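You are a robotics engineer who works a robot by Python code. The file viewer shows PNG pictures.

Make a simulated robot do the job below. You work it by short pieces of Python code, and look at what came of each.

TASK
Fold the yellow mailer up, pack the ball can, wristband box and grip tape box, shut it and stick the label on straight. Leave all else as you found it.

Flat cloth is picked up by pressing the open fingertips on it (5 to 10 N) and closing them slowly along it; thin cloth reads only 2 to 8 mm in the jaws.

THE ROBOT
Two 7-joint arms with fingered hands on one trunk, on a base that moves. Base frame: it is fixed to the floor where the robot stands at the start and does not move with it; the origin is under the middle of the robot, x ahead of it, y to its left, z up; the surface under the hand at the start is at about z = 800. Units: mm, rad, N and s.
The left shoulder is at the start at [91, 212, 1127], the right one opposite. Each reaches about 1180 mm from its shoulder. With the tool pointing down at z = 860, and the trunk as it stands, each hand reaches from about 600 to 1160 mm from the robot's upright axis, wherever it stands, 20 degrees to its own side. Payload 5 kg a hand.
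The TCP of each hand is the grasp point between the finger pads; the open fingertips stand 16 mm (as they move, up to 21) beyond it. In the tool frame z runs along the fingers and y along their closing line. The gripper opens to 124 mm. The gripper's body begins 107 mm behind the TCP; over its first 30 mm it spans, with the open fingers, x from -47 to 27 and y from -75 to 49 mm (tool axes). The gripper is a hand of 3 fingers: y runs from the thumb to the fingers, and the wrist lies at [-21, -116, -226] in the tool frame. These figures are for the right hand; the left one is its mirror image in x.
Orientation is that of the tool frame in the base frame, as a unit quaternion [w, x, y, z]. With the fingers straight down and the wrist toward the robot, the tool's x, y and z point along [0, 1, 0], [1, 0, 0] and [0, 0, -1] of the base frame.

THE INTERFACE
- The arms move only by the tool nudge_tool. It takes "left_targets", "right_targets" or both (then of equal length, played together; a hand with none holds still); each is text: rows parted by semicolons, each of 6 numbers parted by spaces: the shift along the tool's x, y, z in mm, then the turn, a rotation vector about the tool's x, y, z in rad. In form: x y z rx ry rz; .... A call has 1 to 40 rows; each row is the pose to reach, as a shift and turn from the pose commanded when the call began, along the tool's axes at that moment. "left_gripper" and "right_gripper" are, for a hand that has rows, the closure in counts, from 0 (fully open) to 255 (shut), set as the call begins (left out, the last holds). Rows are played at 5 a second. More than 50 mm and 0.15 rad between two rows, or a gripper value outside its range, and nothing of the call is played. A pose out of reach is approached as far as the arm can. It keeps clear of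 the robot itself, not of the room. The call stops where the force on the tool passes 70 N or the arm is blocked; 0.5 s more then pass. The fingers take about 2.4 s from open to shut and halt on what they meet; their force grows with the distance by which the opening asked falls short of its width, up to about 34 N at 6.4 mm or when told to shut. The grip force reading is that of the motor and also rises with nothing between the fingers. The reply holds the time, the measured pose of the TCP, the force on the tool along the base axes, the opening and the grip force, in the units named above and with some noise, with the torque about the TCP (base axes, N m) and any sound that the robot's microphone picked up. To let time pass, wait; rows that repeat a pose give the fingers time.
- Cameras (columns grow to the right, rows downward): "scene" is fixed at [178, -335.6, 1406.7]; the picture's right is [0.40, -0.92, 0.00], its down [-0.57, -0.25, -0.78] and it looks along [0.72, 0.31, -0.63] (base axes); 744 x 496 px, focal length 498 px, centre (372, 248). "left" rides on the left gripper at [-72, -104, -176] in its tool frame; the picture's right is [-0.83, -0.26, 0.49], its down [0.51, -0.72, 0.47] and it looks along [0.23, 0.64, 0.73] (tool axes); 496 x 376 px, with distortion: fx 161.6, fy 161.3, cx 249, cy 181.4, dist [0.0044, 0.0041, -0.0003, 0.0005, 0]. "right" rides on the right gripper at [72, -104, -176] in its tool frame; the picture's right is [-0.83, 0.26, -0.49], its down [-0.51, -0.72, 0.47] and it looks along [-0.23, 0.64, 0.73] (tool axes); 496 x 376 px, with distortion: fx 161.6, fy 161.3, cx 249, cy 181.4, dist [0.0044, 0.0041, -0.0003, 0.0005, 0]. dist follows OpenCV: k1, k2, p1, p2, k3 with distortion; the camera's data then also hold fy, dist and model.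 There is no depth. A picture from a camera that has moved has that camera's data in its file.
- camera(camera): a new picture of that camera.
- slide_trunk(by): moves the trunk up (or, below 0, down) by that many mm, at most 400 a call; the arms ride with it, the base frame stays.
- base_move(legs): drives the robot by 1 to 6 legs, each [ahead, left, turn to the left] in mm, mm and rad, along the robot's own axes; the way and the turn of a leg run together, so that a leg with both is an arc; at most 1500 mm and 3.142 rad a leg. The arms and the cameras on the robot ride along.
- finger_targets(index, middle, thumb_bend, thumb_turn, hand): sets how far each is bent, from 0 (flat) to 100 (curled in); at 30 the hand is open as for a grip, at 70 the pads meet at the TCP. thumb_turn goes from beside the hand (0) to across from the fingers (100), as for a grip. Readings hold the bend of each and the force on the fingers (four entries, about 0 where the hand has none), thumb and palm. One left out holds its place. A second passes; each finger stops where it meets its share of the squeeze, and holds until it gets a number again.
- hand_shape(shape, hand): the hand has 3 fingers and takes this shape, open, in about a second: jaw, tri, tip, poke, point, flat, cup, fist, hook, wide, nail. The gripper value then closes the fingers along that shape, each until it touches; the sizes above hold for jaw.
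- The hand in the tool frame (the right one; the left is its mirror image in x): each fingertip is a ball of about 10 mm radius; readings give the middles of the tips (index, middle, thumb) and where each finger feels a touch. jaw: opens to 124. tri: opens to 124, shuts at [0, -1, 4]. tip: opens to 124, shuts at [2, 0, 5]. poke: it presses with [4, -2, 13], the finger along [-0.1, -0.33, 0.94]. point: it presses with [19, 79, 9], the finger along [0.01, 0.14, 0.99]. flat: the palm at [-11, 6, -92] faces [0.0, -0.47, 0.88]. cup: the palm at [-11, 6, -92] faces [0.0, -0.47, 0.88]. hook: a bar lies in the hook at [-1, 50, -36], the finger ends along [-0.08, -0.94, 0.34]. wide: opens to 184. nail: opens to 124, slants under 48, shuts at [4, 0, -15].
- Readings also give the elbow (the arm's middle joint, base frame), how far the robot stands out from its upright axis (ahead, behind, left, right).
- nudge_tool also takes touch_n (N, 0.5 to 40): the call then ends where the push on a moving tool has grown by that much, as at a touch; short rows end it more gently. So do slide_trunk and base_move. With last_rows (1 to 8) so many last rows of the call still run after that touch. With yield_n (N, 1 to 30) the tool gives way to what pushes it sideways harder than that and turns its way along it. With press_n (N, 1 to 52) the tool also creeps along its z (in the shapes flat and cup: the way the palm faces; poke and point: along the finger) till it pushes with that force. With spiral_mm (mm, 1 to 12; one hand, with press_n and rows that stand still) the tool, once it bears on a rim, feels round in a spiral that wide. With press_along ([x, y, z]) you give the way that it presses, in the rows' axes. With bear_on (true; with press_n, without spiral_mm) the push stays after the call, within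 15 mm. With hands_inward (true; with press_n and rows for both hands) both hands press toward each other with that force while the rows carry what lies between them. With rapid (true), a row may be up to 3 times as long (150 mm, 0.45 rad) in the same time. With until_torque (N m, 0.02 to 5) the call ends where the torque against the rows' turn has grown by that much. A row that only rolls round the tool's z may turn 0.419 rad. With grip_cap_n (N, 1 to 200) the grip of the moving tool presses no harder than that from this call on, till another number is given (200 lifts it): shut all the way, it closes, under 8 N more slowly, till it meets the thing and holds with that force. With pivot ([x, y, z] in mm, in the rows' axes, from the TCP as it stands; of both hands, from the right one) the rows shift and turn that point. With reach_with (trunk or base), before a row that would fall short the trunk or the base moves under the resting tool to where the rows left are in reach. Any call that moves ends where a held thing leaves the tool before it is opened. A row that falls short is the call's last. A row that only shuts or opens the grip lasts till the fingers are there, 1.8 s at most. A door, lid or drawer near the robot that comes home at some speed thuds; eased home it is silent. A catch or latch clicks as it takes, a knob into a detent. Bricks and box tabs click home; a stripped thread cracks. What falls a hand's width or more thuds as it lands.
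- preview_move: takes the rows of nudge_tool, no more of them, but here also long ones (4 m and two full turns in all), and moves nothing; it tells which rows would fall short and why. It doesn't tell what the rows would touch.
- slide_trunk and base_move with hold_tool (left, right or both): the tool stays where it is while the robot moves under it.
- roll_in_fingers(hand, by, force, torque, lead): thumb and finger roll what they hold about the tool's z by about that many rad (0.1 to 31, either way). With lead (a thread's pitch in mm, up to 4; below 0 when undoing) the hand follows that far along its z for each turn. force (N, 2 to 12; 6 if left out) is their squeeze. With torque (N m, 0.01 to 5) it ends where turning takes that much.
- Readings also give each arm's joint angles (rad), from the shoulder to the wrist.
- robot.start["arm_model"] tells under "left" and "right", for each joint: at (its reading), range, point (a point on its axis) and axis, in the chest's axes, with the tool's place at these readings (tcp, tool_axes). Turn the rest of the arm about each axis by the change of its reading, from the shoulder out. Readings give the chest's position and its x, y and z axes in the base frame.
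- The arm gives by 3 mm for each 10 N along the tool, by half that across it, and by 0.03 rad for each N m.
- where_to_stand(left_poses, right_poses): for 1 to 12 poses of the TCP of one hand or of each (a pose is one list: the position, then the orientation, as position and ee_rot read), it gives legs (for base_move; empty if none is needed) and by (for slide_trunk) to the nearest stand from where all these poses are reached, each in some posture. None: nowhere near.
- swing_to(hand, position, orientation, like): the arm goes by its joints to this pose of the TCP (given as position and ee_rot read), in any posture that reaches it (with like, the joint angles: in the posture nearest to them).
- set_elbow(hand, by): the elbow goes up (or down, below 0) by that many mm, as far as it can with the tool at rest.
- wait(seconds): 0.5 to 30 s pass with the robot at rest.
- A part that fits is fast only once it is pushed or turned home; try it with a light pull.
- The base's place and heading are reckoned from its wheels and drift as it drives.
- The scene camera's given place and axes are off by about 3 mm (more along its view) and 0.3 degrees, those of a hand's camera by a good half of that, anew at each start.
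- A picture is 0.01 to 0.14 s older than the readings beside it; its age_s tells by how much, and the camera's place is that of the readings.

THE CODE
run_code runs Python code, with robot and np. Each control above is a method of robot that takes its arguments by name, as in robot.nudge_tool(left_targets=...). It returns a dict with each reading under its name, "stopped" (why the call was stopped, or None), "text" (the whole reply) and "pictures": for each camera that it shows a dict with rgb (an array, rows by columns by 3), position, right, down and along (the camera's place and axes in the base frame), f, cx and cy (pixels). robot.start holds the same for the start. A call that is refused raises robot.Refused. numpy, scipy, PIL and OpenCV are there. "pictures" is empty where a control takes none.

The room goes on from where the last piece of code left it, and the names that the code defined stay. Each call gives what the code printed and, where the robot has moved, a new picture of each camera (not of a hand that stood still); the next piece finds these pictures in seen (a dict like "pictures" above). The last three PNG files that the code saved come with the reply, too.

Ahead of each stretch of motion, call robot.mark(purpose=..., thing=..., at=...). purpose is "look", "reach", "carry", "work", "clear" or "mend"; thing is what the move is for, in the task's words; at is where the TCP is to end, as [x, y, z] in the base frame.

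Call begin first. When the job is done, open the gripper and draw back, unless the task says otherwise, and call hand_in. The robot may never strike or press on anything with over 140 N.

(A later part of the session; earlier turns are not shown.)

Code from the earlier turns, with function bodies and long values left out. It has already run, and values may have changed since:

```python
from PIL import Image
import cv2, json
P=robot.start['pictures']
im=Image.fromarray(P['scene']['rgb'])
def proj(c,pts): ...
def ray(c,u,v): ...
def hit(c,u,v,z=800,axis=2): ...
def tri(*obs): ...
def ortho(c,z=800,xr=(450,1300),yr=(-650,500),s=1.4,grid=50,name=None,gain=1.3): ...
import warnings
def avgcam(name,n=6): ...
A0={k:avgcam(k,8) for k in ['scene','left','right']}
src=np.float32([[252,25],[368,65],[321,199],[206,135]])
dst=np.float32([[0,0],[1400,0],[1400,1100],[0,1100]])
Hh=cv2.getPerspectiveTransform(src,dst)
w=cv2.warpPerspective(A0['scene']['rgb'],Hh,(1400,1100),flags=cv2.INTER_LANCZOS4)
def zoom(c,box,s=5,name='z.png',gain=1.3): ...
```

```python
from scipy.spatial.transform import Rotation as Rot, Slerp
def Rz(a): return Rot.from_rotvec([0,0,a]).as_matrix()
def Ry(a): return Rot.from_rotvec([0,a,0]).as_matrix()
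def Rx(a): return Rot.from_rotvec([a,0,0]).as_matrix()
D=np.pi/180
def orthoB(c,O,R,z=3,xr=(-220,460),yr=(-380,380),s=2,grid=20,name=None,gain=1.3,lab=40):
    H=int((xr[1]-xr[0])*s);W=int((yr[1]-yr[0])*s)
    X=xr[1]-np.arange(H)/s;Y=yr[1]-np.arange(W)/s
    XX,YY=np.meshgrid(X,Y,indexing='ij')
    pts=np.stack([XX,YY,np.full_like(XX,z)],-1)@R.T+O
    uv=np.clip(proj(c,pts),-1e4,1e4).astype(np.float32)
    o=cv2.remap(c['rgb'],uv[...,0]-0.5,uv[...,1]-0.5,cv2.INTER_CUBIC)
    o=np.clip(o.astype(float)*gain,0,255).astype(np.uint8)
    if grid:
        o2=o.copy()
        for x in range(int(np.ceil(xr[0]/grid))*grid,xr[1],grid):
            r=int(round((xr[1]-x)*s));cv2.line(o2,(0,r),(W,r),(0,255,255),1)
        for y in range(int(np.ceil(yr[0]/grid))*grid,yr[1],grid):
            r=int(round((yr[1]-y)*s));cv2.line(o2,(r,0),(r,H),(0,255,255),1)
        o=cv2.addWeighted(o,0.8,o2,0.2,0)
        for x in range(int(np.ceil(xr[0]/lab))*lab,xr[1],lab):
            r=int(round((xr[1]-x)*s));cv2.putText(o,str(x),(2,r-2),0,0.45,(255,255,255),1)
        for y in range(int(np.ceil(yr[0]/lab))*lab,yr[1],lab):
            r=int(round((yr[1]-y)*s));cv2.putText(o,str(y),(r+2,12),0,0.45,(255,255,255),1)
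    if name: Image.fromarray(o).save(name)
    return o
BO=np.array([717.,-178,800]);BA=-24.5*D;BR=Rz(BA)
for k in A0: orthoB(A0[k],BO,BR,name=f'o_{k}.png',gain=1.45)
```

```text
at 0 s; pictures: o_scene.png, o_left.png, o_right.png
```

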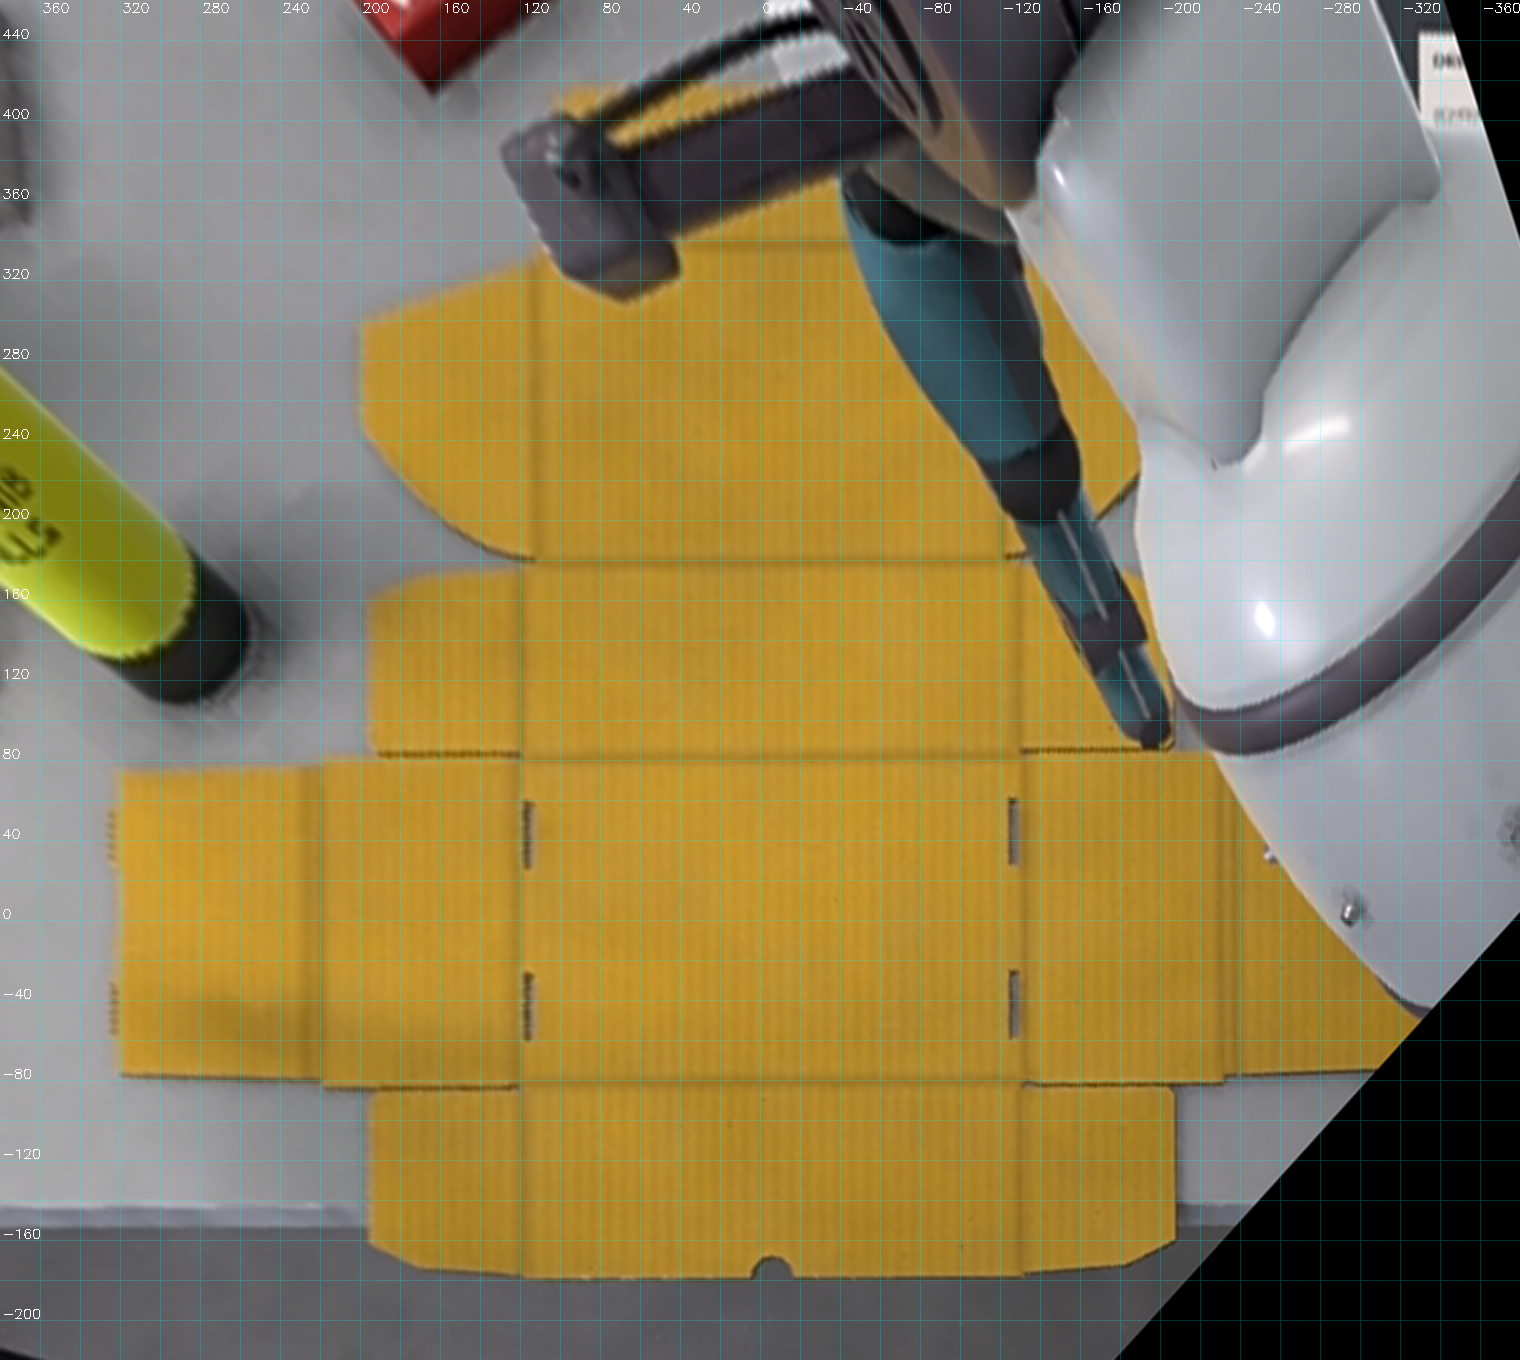

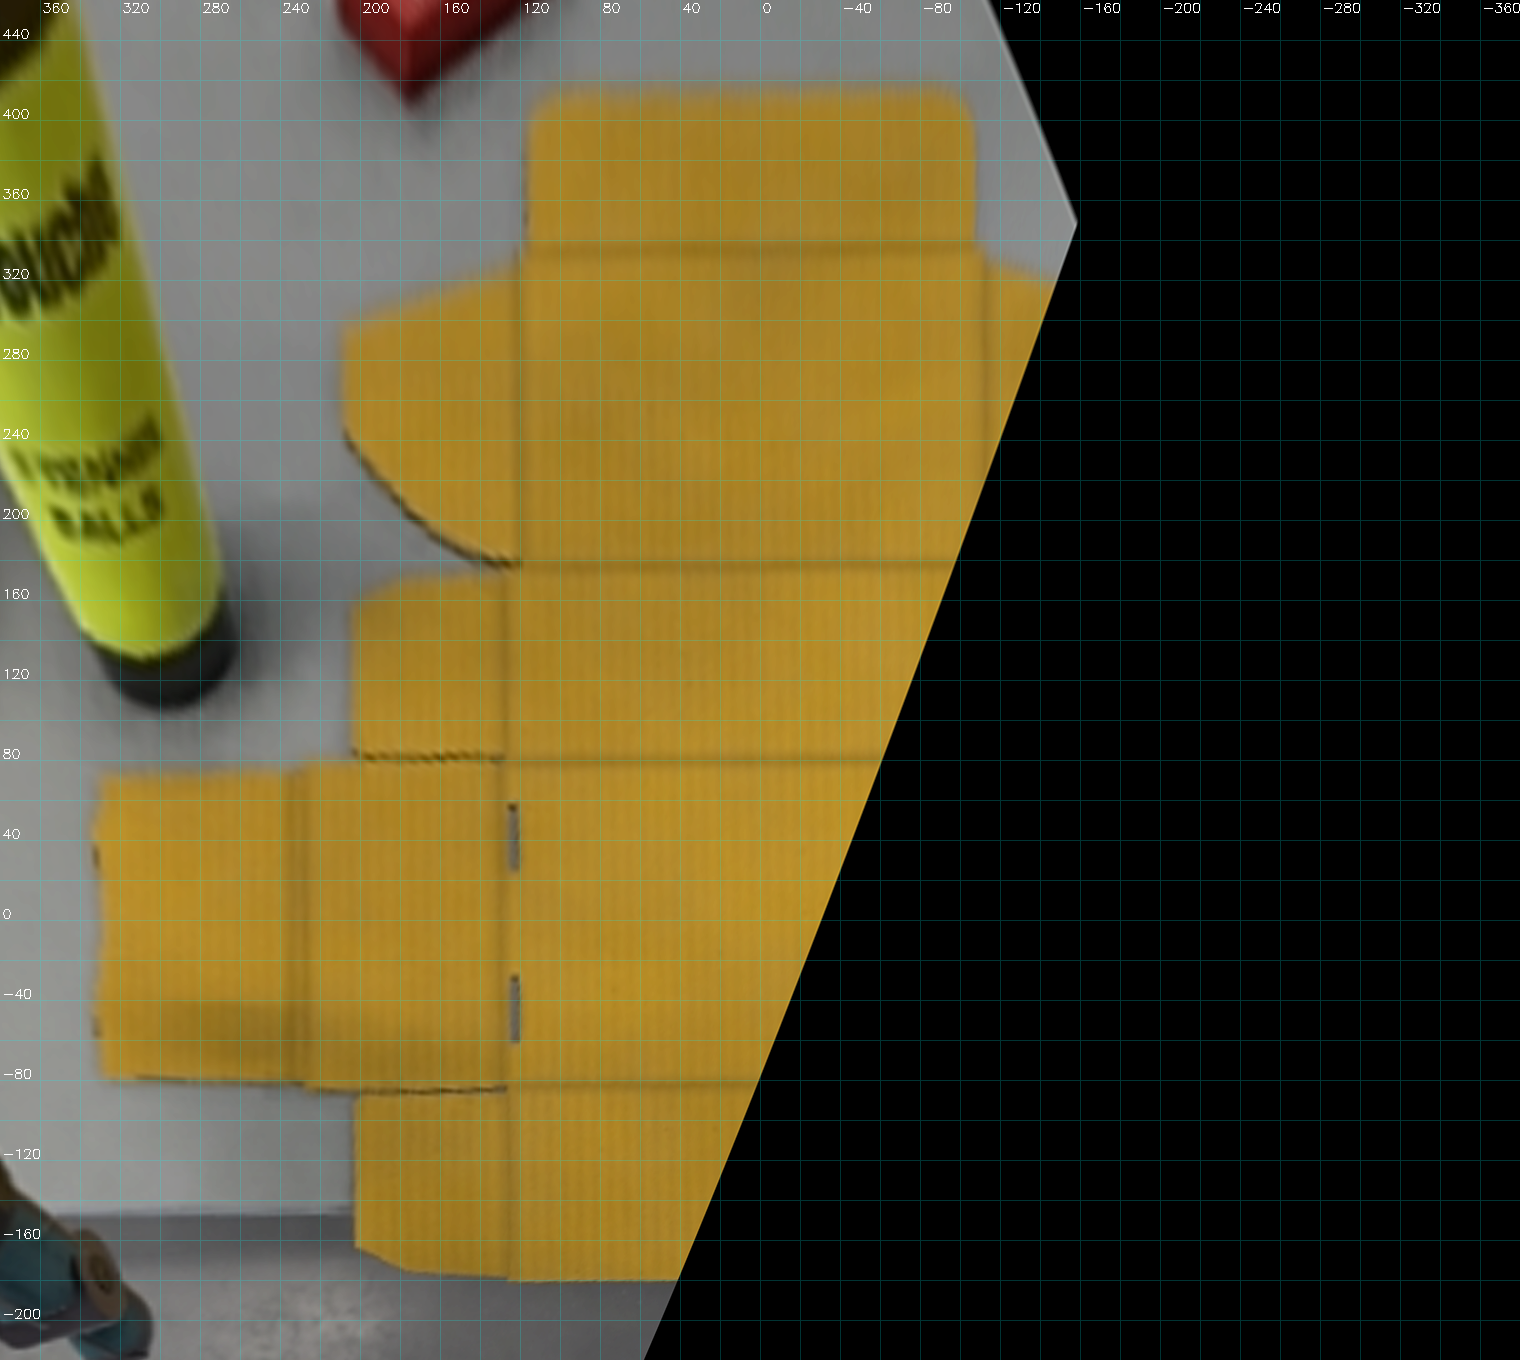

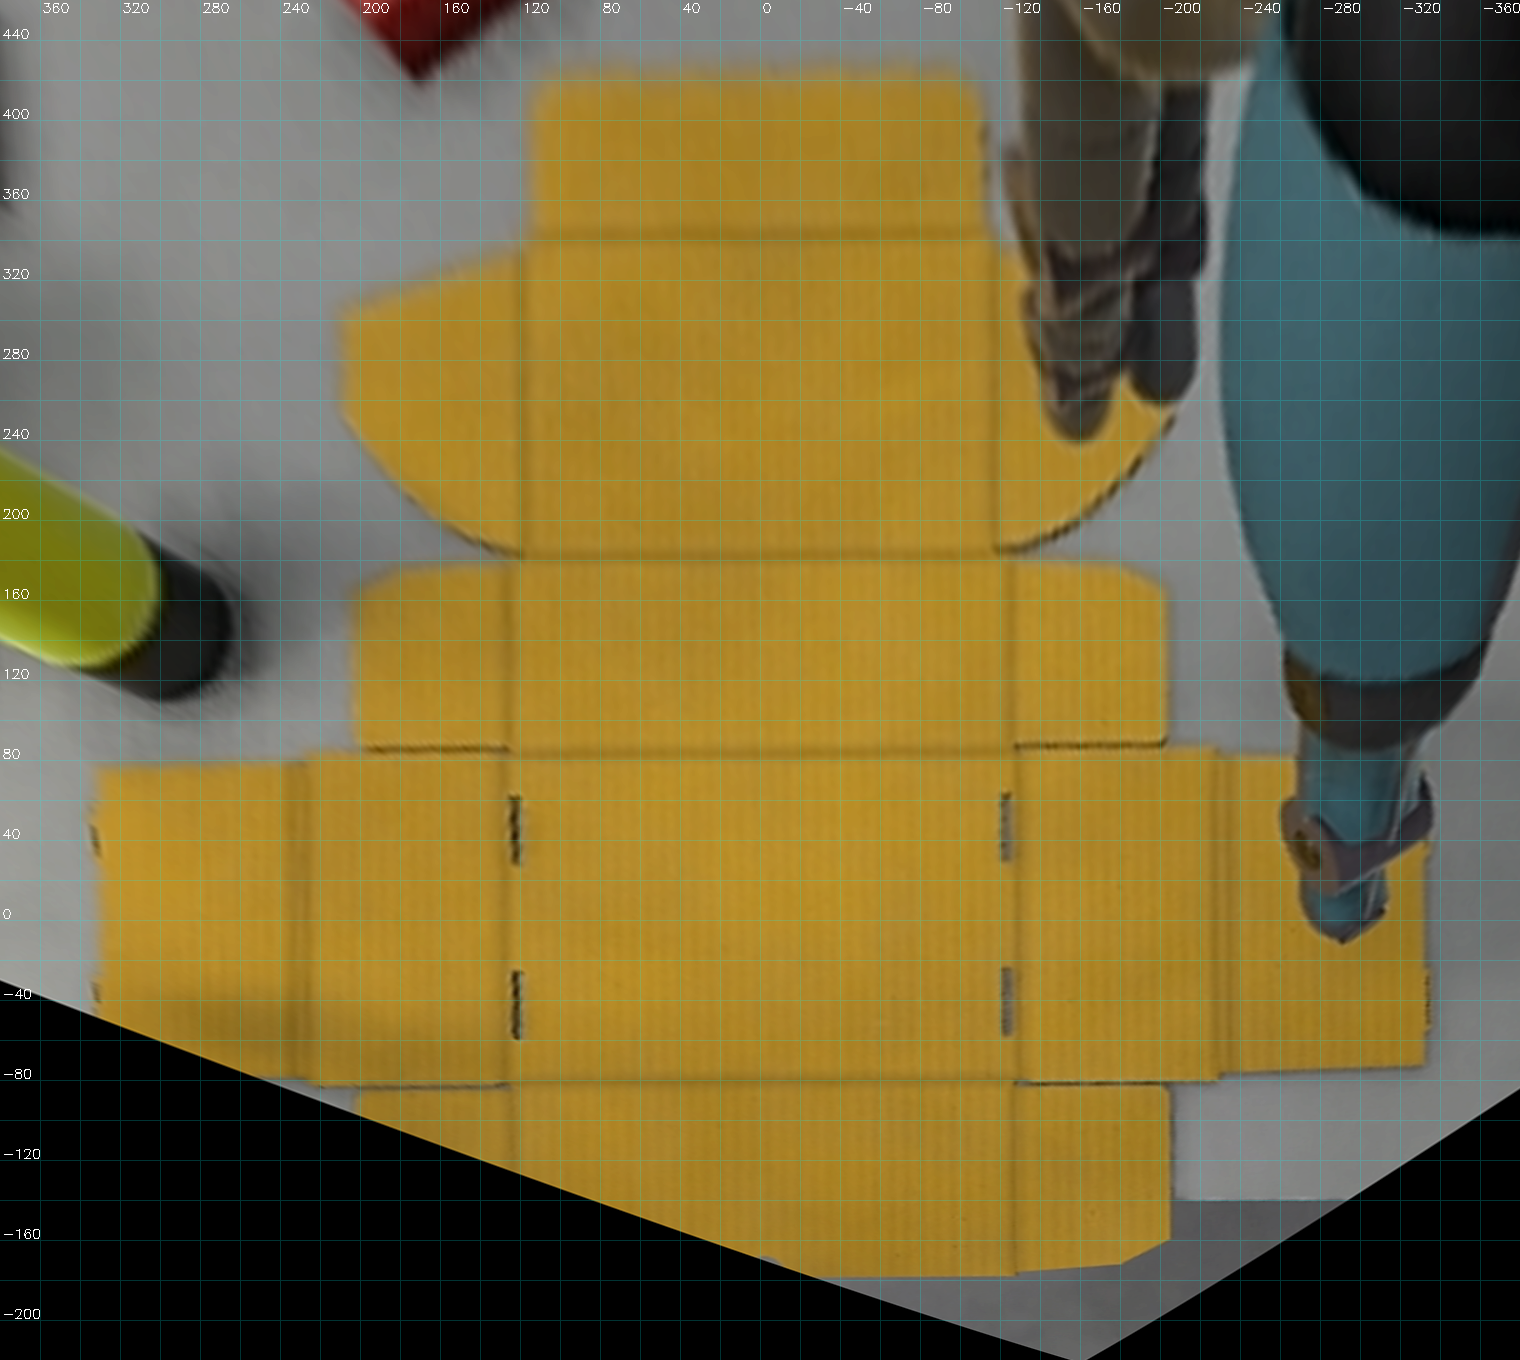

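```python
def q2R(q): return Rot.from_quat([q[1],q[2],q[3],q[0]]).as_matrix()
def R2q(R):
    q=Rot.from_matrix(R).as_quat(); return [float(q[3]),float(q[0]),float(q[1]),float(q[2])]
S=robot.start
def plane_view(c,O,ex,ey,ar,br,s=3,grid=20,name=None,gain=1.5,lab=40):
    # a to the right along ex, b upward along ey
    W=int((ar[1]-ar[0])*s);H=int((br[1]-br[0])*s)
    a=ar[0]+np.arange(W)/s;b=br[1]-np.arange(H)/s
    BB,AA=np.meshgrid(b,a,indexing='ij')
    pts=np.array(O)+AA[...,None]*np.array(ex)+BB[...,None]*np.array(ey)
    uv=np.clip(proj(c,pts),-1e4,1e4).astype(np.float32)
    o=cv2.remap(c['rgb'],uv[...,0]-0.5,uv[...,1]-0.5,cv2.INTER_CUBIC)
    o=np.clip(o.astype(float)*gain,0,255).astype(np.uint8);o2=o.copy()
    if grid:
        for x in range(int(np.ceil(ar[0]/grid))*grid,ar[1],grid):
            r=int(round((x-ar[0])*s));cv2.line(o2,(r,0),(r,H),(0,255,255),1)
        for y in range(int(np.ceil(br[0]/grid))*grid,br[1],grid):
            r=int(round((br[1]-y)*s));cv2.line(o2,(0,r),(W,r),(0,255,255),1)
        o=cv2.addWeighted(o,0.8,o2,0.2,0)
        for x in range(int(np.ceil(ar[0]/lab))*lab,ar[1],lab):
            cv2.putText(o,str(x),(int((x-ar[0])*s)+2,12),0,0.45,(255,255,255),1)
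        for y in range(int(np.ceil(br[0]/lab))*lab,br[1],lab):
            cv2.putText(o,str(y),(2,int((br[1]-y)*s)-2),0,0.45,(255,255,255),1)
    if name: Image.fromarray(o).save(name)
    return o
Rl=q2R(S['left_ee_rot']);pl=np.array(S['left_position'])
plane_view(A0['scene'],pl+Rl[:,0]*0,Rl[:,1],-Rl[:,2],(-260,130),(-40,330),3,name='h.png',gain=1.8)
def toB(p): return BR.T@(np.array(p)-BO)
sc=A0['scene']
print('can base',toB(hit(sc,362.5,213)),'can top',tri((sc,361.5,126),(A0['left'],246.5,75.5)))
orthoB(sc,BO,BR,z=25,xr=(300,620),yr=(0,600),s=2.5,name='g1.png')
orthoB(A0['right'],BO,BR,z=25,xr=(0,620),yr=(-700,600),s=1.2,name='g2.png',lab=100)
```

```text
can base [147.37158638 295.53132308   0.        ] can top (array([981.32563503,  32.7578771 , 994.65219471]), [0.4, 0.4])
at 0 s; pictures: h.png, g1.png, g2.png
```

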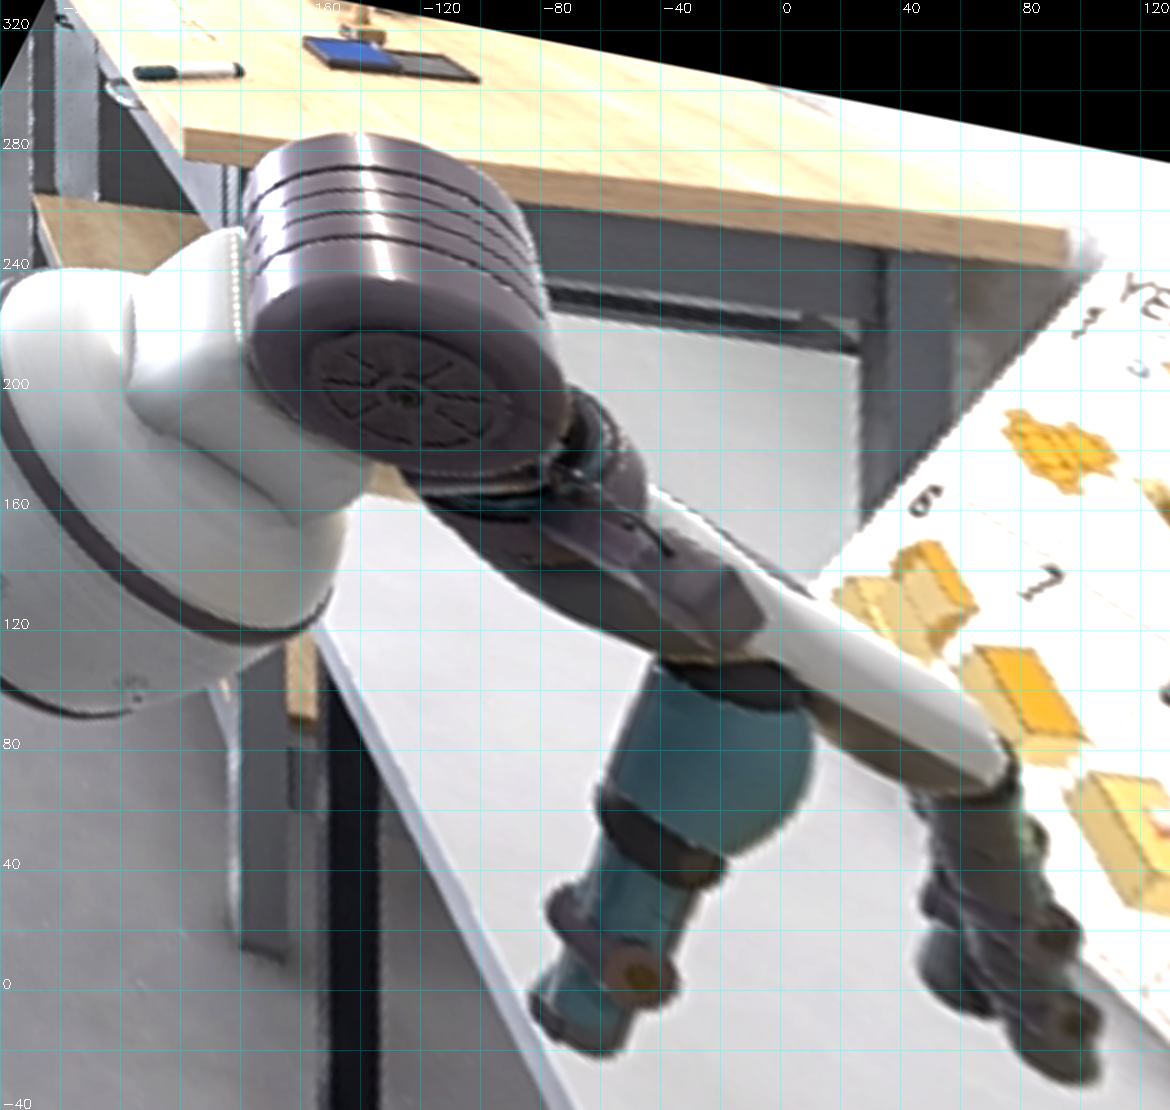

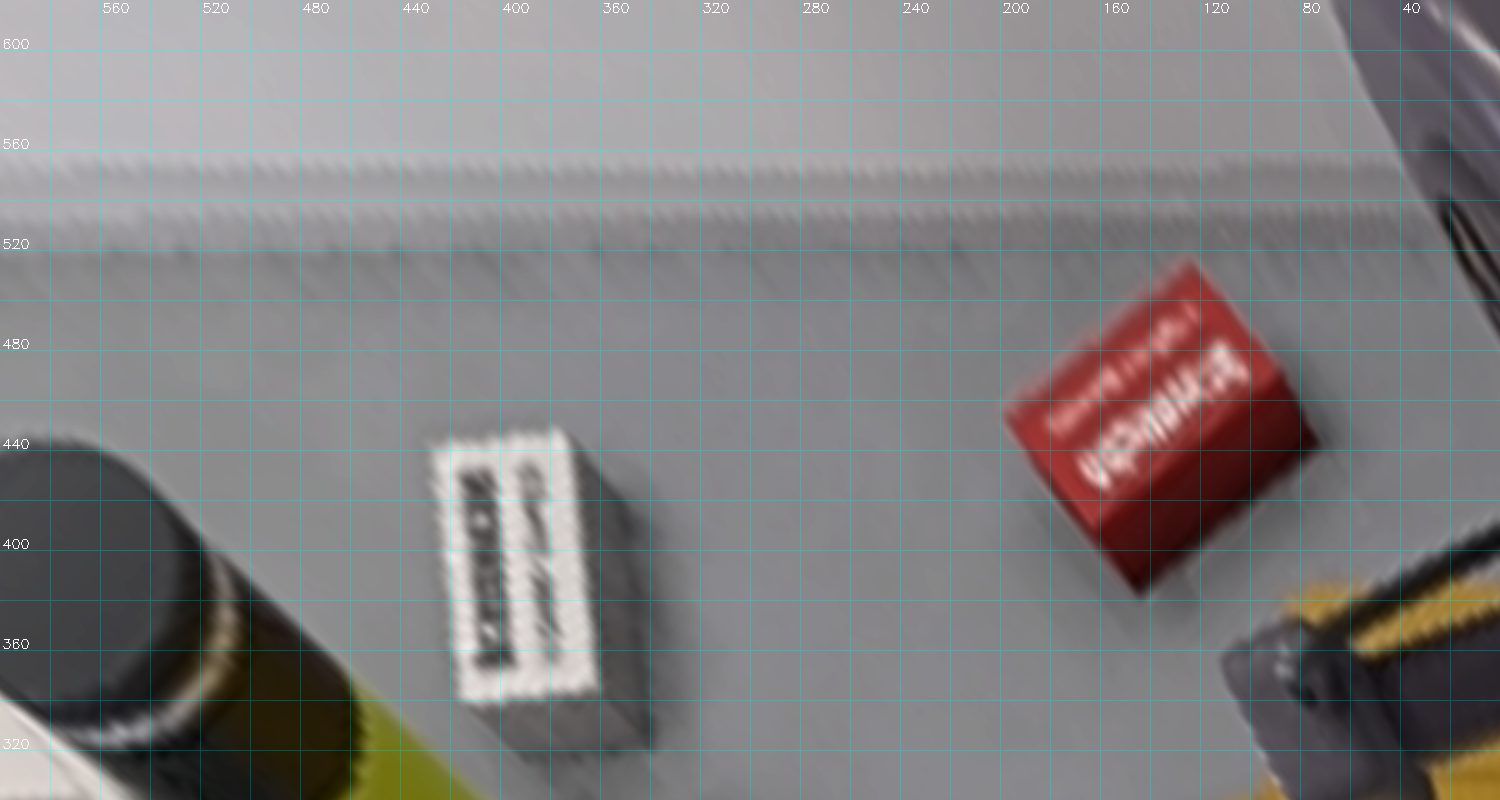

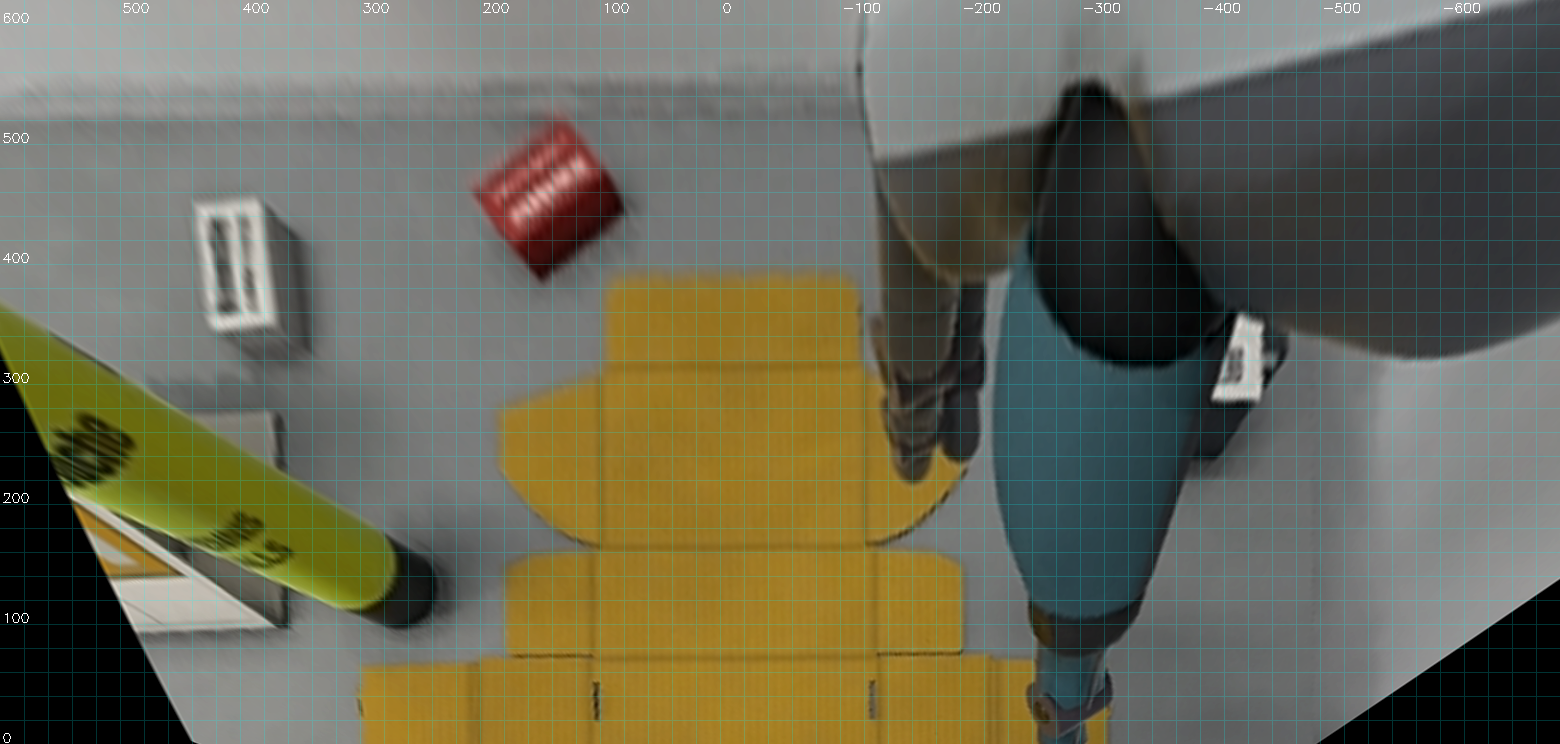

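```python
g=A0['right']['rgb'].astype(float).mean(2)
e=np.clip((g-40)*255/120,0,255).astype(np.uint8)
cl=cv2.createCLAHE(4,(6,6)).apply(g.astype(np.uint8))
Image.fromarray(cl).resize((1488,1128),Image.LANCZOS).save('z1.png')
orthoB(A0['right'],BO,BR,z=0,xr=(-300,700),yr=(-1000,100),s=1.2,name='g2.png',lab=100,grid=50,gain=2)
print(toB(S['right_elbow']),toB([0,0,0]),toB(sc['position']))
```

```text
[-224.31990382 -493.56380616   45.9       ] [-726.25762841 -135.36194877 -800.        ] [-425.11346996 -366.92955408  606.7       ]
at 0 s; pictures: z1.png, g2.png
```

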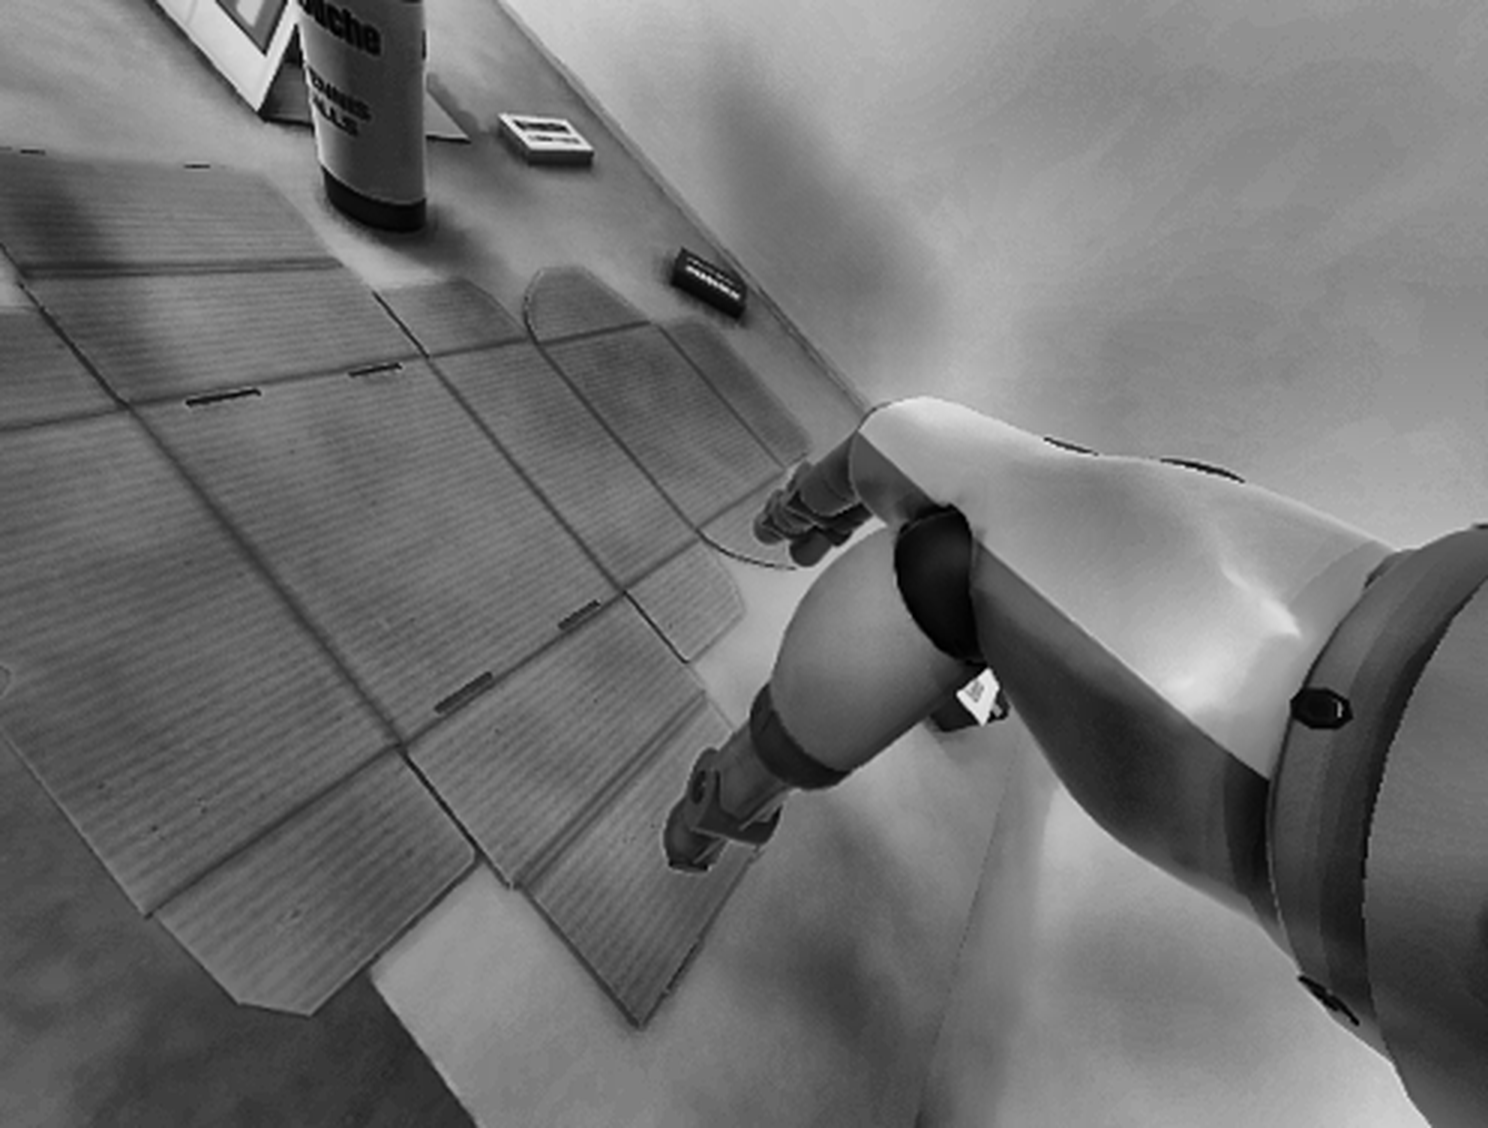

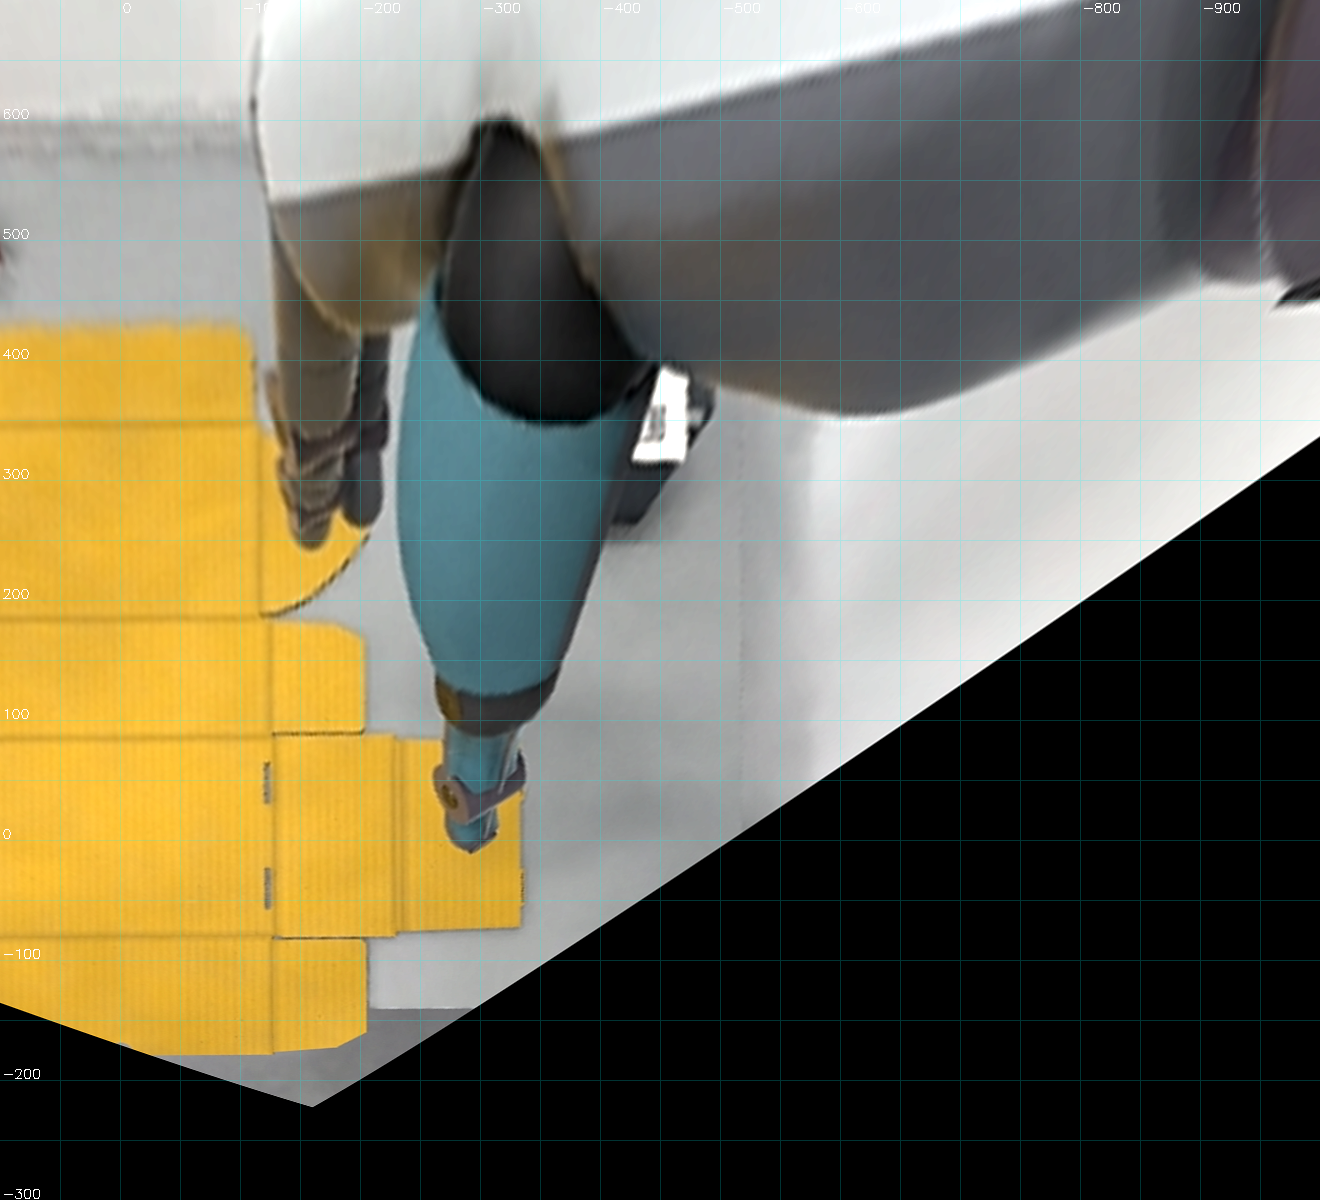

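```python
from scipy.optimize import least_squares
AM=S['arm_model']
def fk(h,q):
    m=AM[h];R=np.eye(3);t=np.zeros(3);pts=[]
    for i in range(7):
        p=np.array(m['point'][i]);a=np.array(m['axis'][i]);a=a/np.linalg.norm(a)
        pts.append(R@p+t)
        Ri=Rot.from_rotvec(a*(q[i]-m['at'][i])).as_matrix()
        t=R@(p-Ri@p)+t;R=R@Ri
    return R@np.array(m['tcp'])+t,R@np.array(m['tool_axes']).T,np.array(pts)
R0=np.array([[0,1,0],[1,0,0],[0,0,-1.]]).T
def ori(yaw=0,tilt=0,roll=0):
    # box frame; yaw about vertical, tilt>0: tool z points ahead, roll>0: tool z points to the left
    return Rz(yaw*D)@Ry(-tilt*D)@Rx(roll*D)@R0
def ik(h,p,R,C,CR,q0=None,ew=None):
    # p,R,C,CR in one frame
    m=AM[h];lo,hi=np.array(m['range']).T
    q0=np.clip(m['at'] if q0 is None else q0,lo+0.02,hi-0.02)
    pc=CR.T@(p-C);Rc=CR.T@R
    def f(q):
        a,b,pts=fk(h,q)
        r=[a-pc,300*Rot.from_matrix(b@Rc.T).as_rotvec(),0.3*(q-q0)]
        if ew is not None: r.append([0.02*((CR@pts[3]+C)[1]-ew)])
        return np.concatenate(r)
    s=least_squares(f,q0,bounds=(lo,hi),max_nfev=60)
    a,b,pts=fk(h,s.x)
    return s.x,np.linalg.norm(s.fun[:6]),pts@CR.T+C
CR0=np.array(S['chest axes']).T
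a,b,pts=fk('right',S['right_joint angles']);print(CR0@a+S['chest position'],CR0@pts[3]+S['chest position'])
FT=np.array([-4,131,-24.])
def tcp_for(pt,R,off): return np.array(pt,float)-R@np.array(off,float)
keys=[('right','front0',(-165,-70,-15),ori(15),FT),('right','front1',(-60,-70,75),ori(15),FT),
('right','back0',(145,-215,12),ori(70),FT),('right','back1',(145,-90,12),ori(75),FT),('right','back2',(60,-90,70),ori(80),FT),
('right','ear',(-40,-130,50),ori(70),FT),('right','side0',(-40,-290,12),ori(25),FT),('right','side1',(0,-145,165),ori(70),FT),('right','squeeze',(0,-125,60),ori(90),(0,0,0)),
('left','press',(0,60,12),ori(-20),(4,71,4)),('left','pinch',(-81,-60,80),ori(0),(0,0,0)),('left','lift',(-60,-60,200),ori(0),(0,0,0)),('left','squeeze',(0,125,60),ori(-90),(0,0,0))]
for dz,sx in((0,-740),(180,-740),(180,-800)):
    print('dz',dz,sx)
    C=np.array([sx+74.5,70,339+dz])
    for h,n,pt,R,off in keys:
        q,e,pts=ik(h,tcp_for(pt,R,off),R,C,CR0,ew=-420 if h=='right' else 500)
        print(h,n,round(e,1),q.round(2),'elb',pts[3].round(),'wr',pts[5].round())
```

```text
[ 651.74708688 -374.7927782   977.40242238] [ 309.807335   -533.83371226  847.74533139]
dz 0 -740
right front0 58.2 [ 0.63  0.66 -0.27  2.51  0.56 -1.65  0.48] elb [-602. -429.  -53.] wr [-331. -161.  173.]
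right front1 0.0 [ 0.96  0.64 -0.3   2.5   0.66 -1.84  0.56] elb [-478. -420.  -24.] wr [-294. -151.  277.]
right back0 0.0 [ 1.4   0.64 -0.25  1.21  1.28 -1.68 -1.1 ] elb [-345. -419.   82.] wr [  77. -453.  214.]
right back1 0.0 [ 1.5   0.66 -0.59  1.29  1.45 -1.51 -0.98] elb [-324. -418.  108.] wr [  98. -333.  214.]
right back2 0.0 [ 1.37  0.64 -0.33  1.53  1.4  -1.74 -0.91] elb [-353. -419.   72.] wr [  34. -336.  272.]
right ear 0.0 [ 1.01  0.62  0.04  1.91  1.3  -1.84 -0.73] elb [-459. -420.  -14.] wr [-108. -368.  252.]
right side0 0.0 [ 0.62  0.59  0.37  2.18  0.95 -1.68 -0.25] elb [-604. -420.  -60.] wr [-256. -410.  214.]
right side1 0.0 [ 1.28  0.62 -0.    1.8   1.36 -1.98 -0.65] elb [-375. -420.   49.] wr [ -68. -383.  367.]
right squeeze 0.0 [ 1.44  0.66 -0.54  1.65  1.53 -1.68 -0.86] elb [-336. -419.   93.] wr [  21. -241.  286.]
left press 0.0 [ 1.37  0.53 -0.85  2.14  0.59 -1.63  0.73] elb [-333.  499.   40.] wr [-170.  140.  241.]
left pinch 0.1 [ 2.1   0.33 -1.55  2.01  0.87 -1.65  1.64] elb [-186.  404.  298.] wr [-197.  -39.  305.]
left lift 0.0 [ 2.35  0.33 -1.55  1.94  1.12 -1.6   1.6 ] elb [-193.  404.  414.] wr [-176.  -39.  425.]
left squeeze 0.0 [ 1.54  0.52 -0.73  1.66  1.46 -1.56 -0.69] elb [-287.  499.  100.] wr [ 21. 241. 285.]
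dz 180 -740
right front0 0.0 [ 0.26  0.65 -0.35  2.39  0.17 -1.19  0.46] elb [-746. -420.  129.] wr [-399. -151.  187.]
right front1 0.0 [ 0.61  0.65 -0.37  2.35  0.38 -1.42  0.46] elb [-609. -420.  119.] wr [-294. -151.  277.]
right back0 0.0 [ 1.33  0.65 -0.48  1.    1.4  -1.38 -1.3 ] elb [-364. -418.  238.] wr [  77. -453.  214.]
right back1 0.0 [ 1.46  0.66 -0.89  1.09  1.61 -1.2  -1.19] elb [-334. -415.  271.] wr [  98. -333.  214.]
right back2 0.0 [ 1.21  0.65 -0.45  1.41  1.37 -1.49 -1.11] elb [-396. -419.  209.] wr [  34. -336.  272.]
right ear 0.0 [ 0.81  0.63 -0.06  1.77  1.21 -1.55 -0.96] elb [-532. -420.  135.] wr [-108. -368.  252.]
right side0 0.0 [ 0.4   0.6   0.22  2.    0.88 -1.24 -0.37] elb [-689. -420.  119.] wr [-256. -410.  214.]
right side1 0.0 [ 1.01  0.62 -0.03  1.75  1.25 -1.73 -0.87] elb [-461. -420.  165.] wr [ -68. -383.  367.]
right squeeze 0.0 [ 1.28  0.66 -0.65  1.53  1.45 -1.45 -1.07] elb [-380. -418.  223.] wr [  21. -241.  286.]
left press 0.0 [ 1.13  0.53 -0.92  1.98  0.36 -1.33  0.68] elb [-413.  500.  152.] wr [-170.  140.  241.]
left pinch 0.0 [ 1.73  0.33 -1.56  1.91  0.5  -1.59  1.56] elb [-228.  403.  313.] wr [-197.  -39.  305.]
left lift 0.0 [ 1.98  0.33 -1.56  1.95  0.74 -1.61  1.59] elb [-193.  404.  422.] wr [-176.  -39.  425.]
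left squeeze 0.0 [ 1.37  0.52 -0.82  1.55  1.38 -1.35 -0.88] elb [-333.  499.  219.] wr [ 21. 241. 285.]
dz 180 -800
right front0 0.0 [ 0.42  0.65 -0.4   2.29  0.24 -1.21  0.46] elb [-744. -420.  119.] wr [-399. -151.  187.]
right front1 0.0 [ 0.76  0.65 -0.43  2.22  0.43 -1.39  0.46] elb [-613. -420.  129.] wr [-294. -151.  277.]
right back0 0.0 [ 1.67  0.64 -1.13  0.65  1.9  -1.2  -1.47] elb [-348. -402.  329.] wr [  77. -453.  214.]
right back1 0.1 [ 1.75  0.58 -1.38  0.77  2.02 -1.08 -1.38] elb [-324. -375.  343.] wr [  98. -333.  214.]
right back2 0.0 [ 1.43  0.66 -0.71  1.18  1.52 -1.38 -1.19] elb [-401. -417.  263.] wr [  34. -336.  272.]
right ear 0.0 [ 0.96  0.63 -0.18  1.61  1.24 -1.5  -0.99] elb [-538. -420.  156.] wr [-108. -368.  252.]
right side0 0.0 [ 0.56  0.61  0.13  1.88  0.87 -1.25 -0.37] elb [-689. -420.  118.] wr [-256. -410.  214.]
right side1 0.0 [ 1.15  0.63 -0.16  1.58  1.26 -1.67 -0.91] elb [-475. -420.  195.] wr [ -68. -383.  367.]
right squeeze 0.0 [ 1.5   0.67 -0.92  1.33  1.62 -1.33 -1.15] elb [-386. -416.  283.] wr [  21. -241.  286.]
left press 0.0 [ 1.28  0.53 -1.01  1.83  0.45 -1.24  0.7 ] elb [-424.  499.  189.] wr [-170.  140.  241.]
left pinch 0.1 [ 1.78  0.32 -1.56  1.78  0.54 -1.48  1.5 ] elb [-277.  396.  332.] wr [-197.  -39.  305.]
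left lift 0.1 [ 2.    0.32 -1.56  1.8   0.76 -1.52  1.5 ] elb [-250.  398.  431.] wr [-176.  -39.  425.]
left squeeze 0.0 [ 1.58  0.53 -1.08  1.35  1.57 -1.21 -0.97] elb [-341.  496.  286.] wr [ 21. 241. 285.]
at 0 s; pictures: none, as the robot has not moved
```

```python
LAST=S
def show(r,keys=('position','force','finger_gap')):
    global LAST; LAST=r
    s=f"t={r['clock']} stop={r['stopped']}"
    for h in ('left','right'):
        s+=f"\n {h}: B{toB(r[h+'_position']).round(1)} F{(BR.T@np.array(r[h+'_force'])).round(1)} gap {r[h+'_finger_gap']} g {r[h+'_gripper_force']} elb{toB(r[h+'_elbow']).round()} ff{r[h+'_finger forces']}"
    print(s)
    known=set(S.keys())
    for k in r:
        if k not in known: print('  ',k,r[k])
def arc_leg(dx,dy,th):
    if abs(th)<1e-6: return [dx,dy,0.]
    M=np.array([[np.sin(th),-(1-np.cos(th))],[1-np.cos(th),np.sin(th)]])/th
    v=np.linalg.solve(M,[dx,dy]); return [float(v[0]),float(v[1]),float(th)]
tgt=BO+BR@np.array([-760,50,0])
robot.mark(purpose='reach',thing='yellow mailer',at=(BO+BR@np.array([-50,186,158])).tolist())
r=robot.slide_trunk(by=180,hold_tool='both');show(r);print(r['chest position'],r['chest axes'])
x,y,hd=r['robot x, y, heading']
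r=robot.base_move(legs=[arc_leg(tgt[0]-x,tgt[1]-y,BA-hd)]);show(r);print(r['text'])
```

```text
t=3.7 stop=the arm was blocked (right forearm on something outside, right, 0.92 m up); the commanded pose is now the measured one
 left: B[-134.8  286.6  156.7] F[-0.5  0.2 -1.1] gap 123.9 g 0.1 elb[-597.  405.  154.] ff[0.0, 0.0, 0.0, 0.1, 0.0, 0.1]
 right: B[  20.2 -200.8  176.8] F[ 0.5 -0.2  0.1] gap 123.9 g 0.0 elb[-327. -490.  114.] ff[0.0, 0.0, 0.0, 0.1, 0.0, 0.0]
   the right forearm leant on something, up to 56 N 
   hardest press of base, trunk or arm so far 50 N
   stops so far 1
[45.6, 1.7, 1283.5] [[0.9143, 0.001, -0.405], [-0.0015, 1.0, -0.0008], [0.405, 0.0014, 0.9143]]
t=6.1 stop=None
 left: B[-50.  181.9 156.5] F[-0.1  0.2  0.6] gap 123.9 g 0.0 elb[-421.  488.  158.] ff[0.0, 0.0, 0.0, 0.1, 0.0, 0.0]
 right: B[-112.1 -324.7  174.6] F[-0.3  0.3  0.2] gap 123.9 g 0.1 elb[-555. -440.  112.] ff[0.1, 0.1, 0.1, 0.0, 0.0, 0.0]
   hardest press of base, trunk or arm so far 50 N
   stops so far 1
clock: 6.1
left_position: [746.9, 8.3, 956.5]
left_ee_rot: [-0.001, 0.842, 0.539, 0.0]
left_force: [0.0, 0.2, 0.6]
left_ft_torque: [-0.01, 0.01, -0.02]
left_finger_gap: 123.9
left_gripper_force: 0.0
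left_shape: jaw
left_bend: [30.0, 30.0, 30.0, 97.0]
left_finger forces: [0.0, 0.0, 0.0, 0.1, 0.0, 0.0]
left_fingertips: [[-9.2, 71.2, 4.4], [16.6, 71.9, 4.9], [0.4, -72.3, 2.4]]
left_joint angles: [1.063, 0.538, -0.593, 2.039, 0.443, -1.703, 0.728]
left_elbow: [536.0, 440.5, 957.7]
right_position: [480.3, -427.0, 974.6]
right_ee_rot: [-0.002, 0.842, 0.539, 0.002]
right_force: [-0.1, 0.4, 0.2]
right_ft_torque: [-0.01, 0.04, 0.03]
right_finger_gap: 123.9
right_gripper_force: 0.1
right_shape: jaw
right_bend: [30.0, 30.0, 30.0, 97.0]
right_finger forces: [0.1, 0.1, 0.1, 0.0, 0.0, 0.0]
right_fingertips: [[8.9, 70.9, 4.4], [-15.7, 72.6, 4.5], [0.4, -72.4, 1.7]]
right_joint angles: [0.717, 0.616, 0.061, 2.121, 0.609, -1.712, 0.265]
right_elbow: [29.4, -348.4, 912.4]
trunk travel left (down, up): [-467.0, 96.0]
robot x, y, heading: [44.2, 186.4, -0.433]
stands out: [808.0, 260.0, 531.0, 579.0]
chest position: [83.9, 167.0, 1284.3]
chest axes: [[0.8297, -0.3841, -0.405], [0.4204, 0.9074, 0.0007], [0.3672, -0.1708, 0.9143]]
hardest press of base, trunk or arm so far: 50 N
stops so far: 1
at 6 s; hardest press of base, trunk or arm so far: 50 N; pictures: scene, right, left
```

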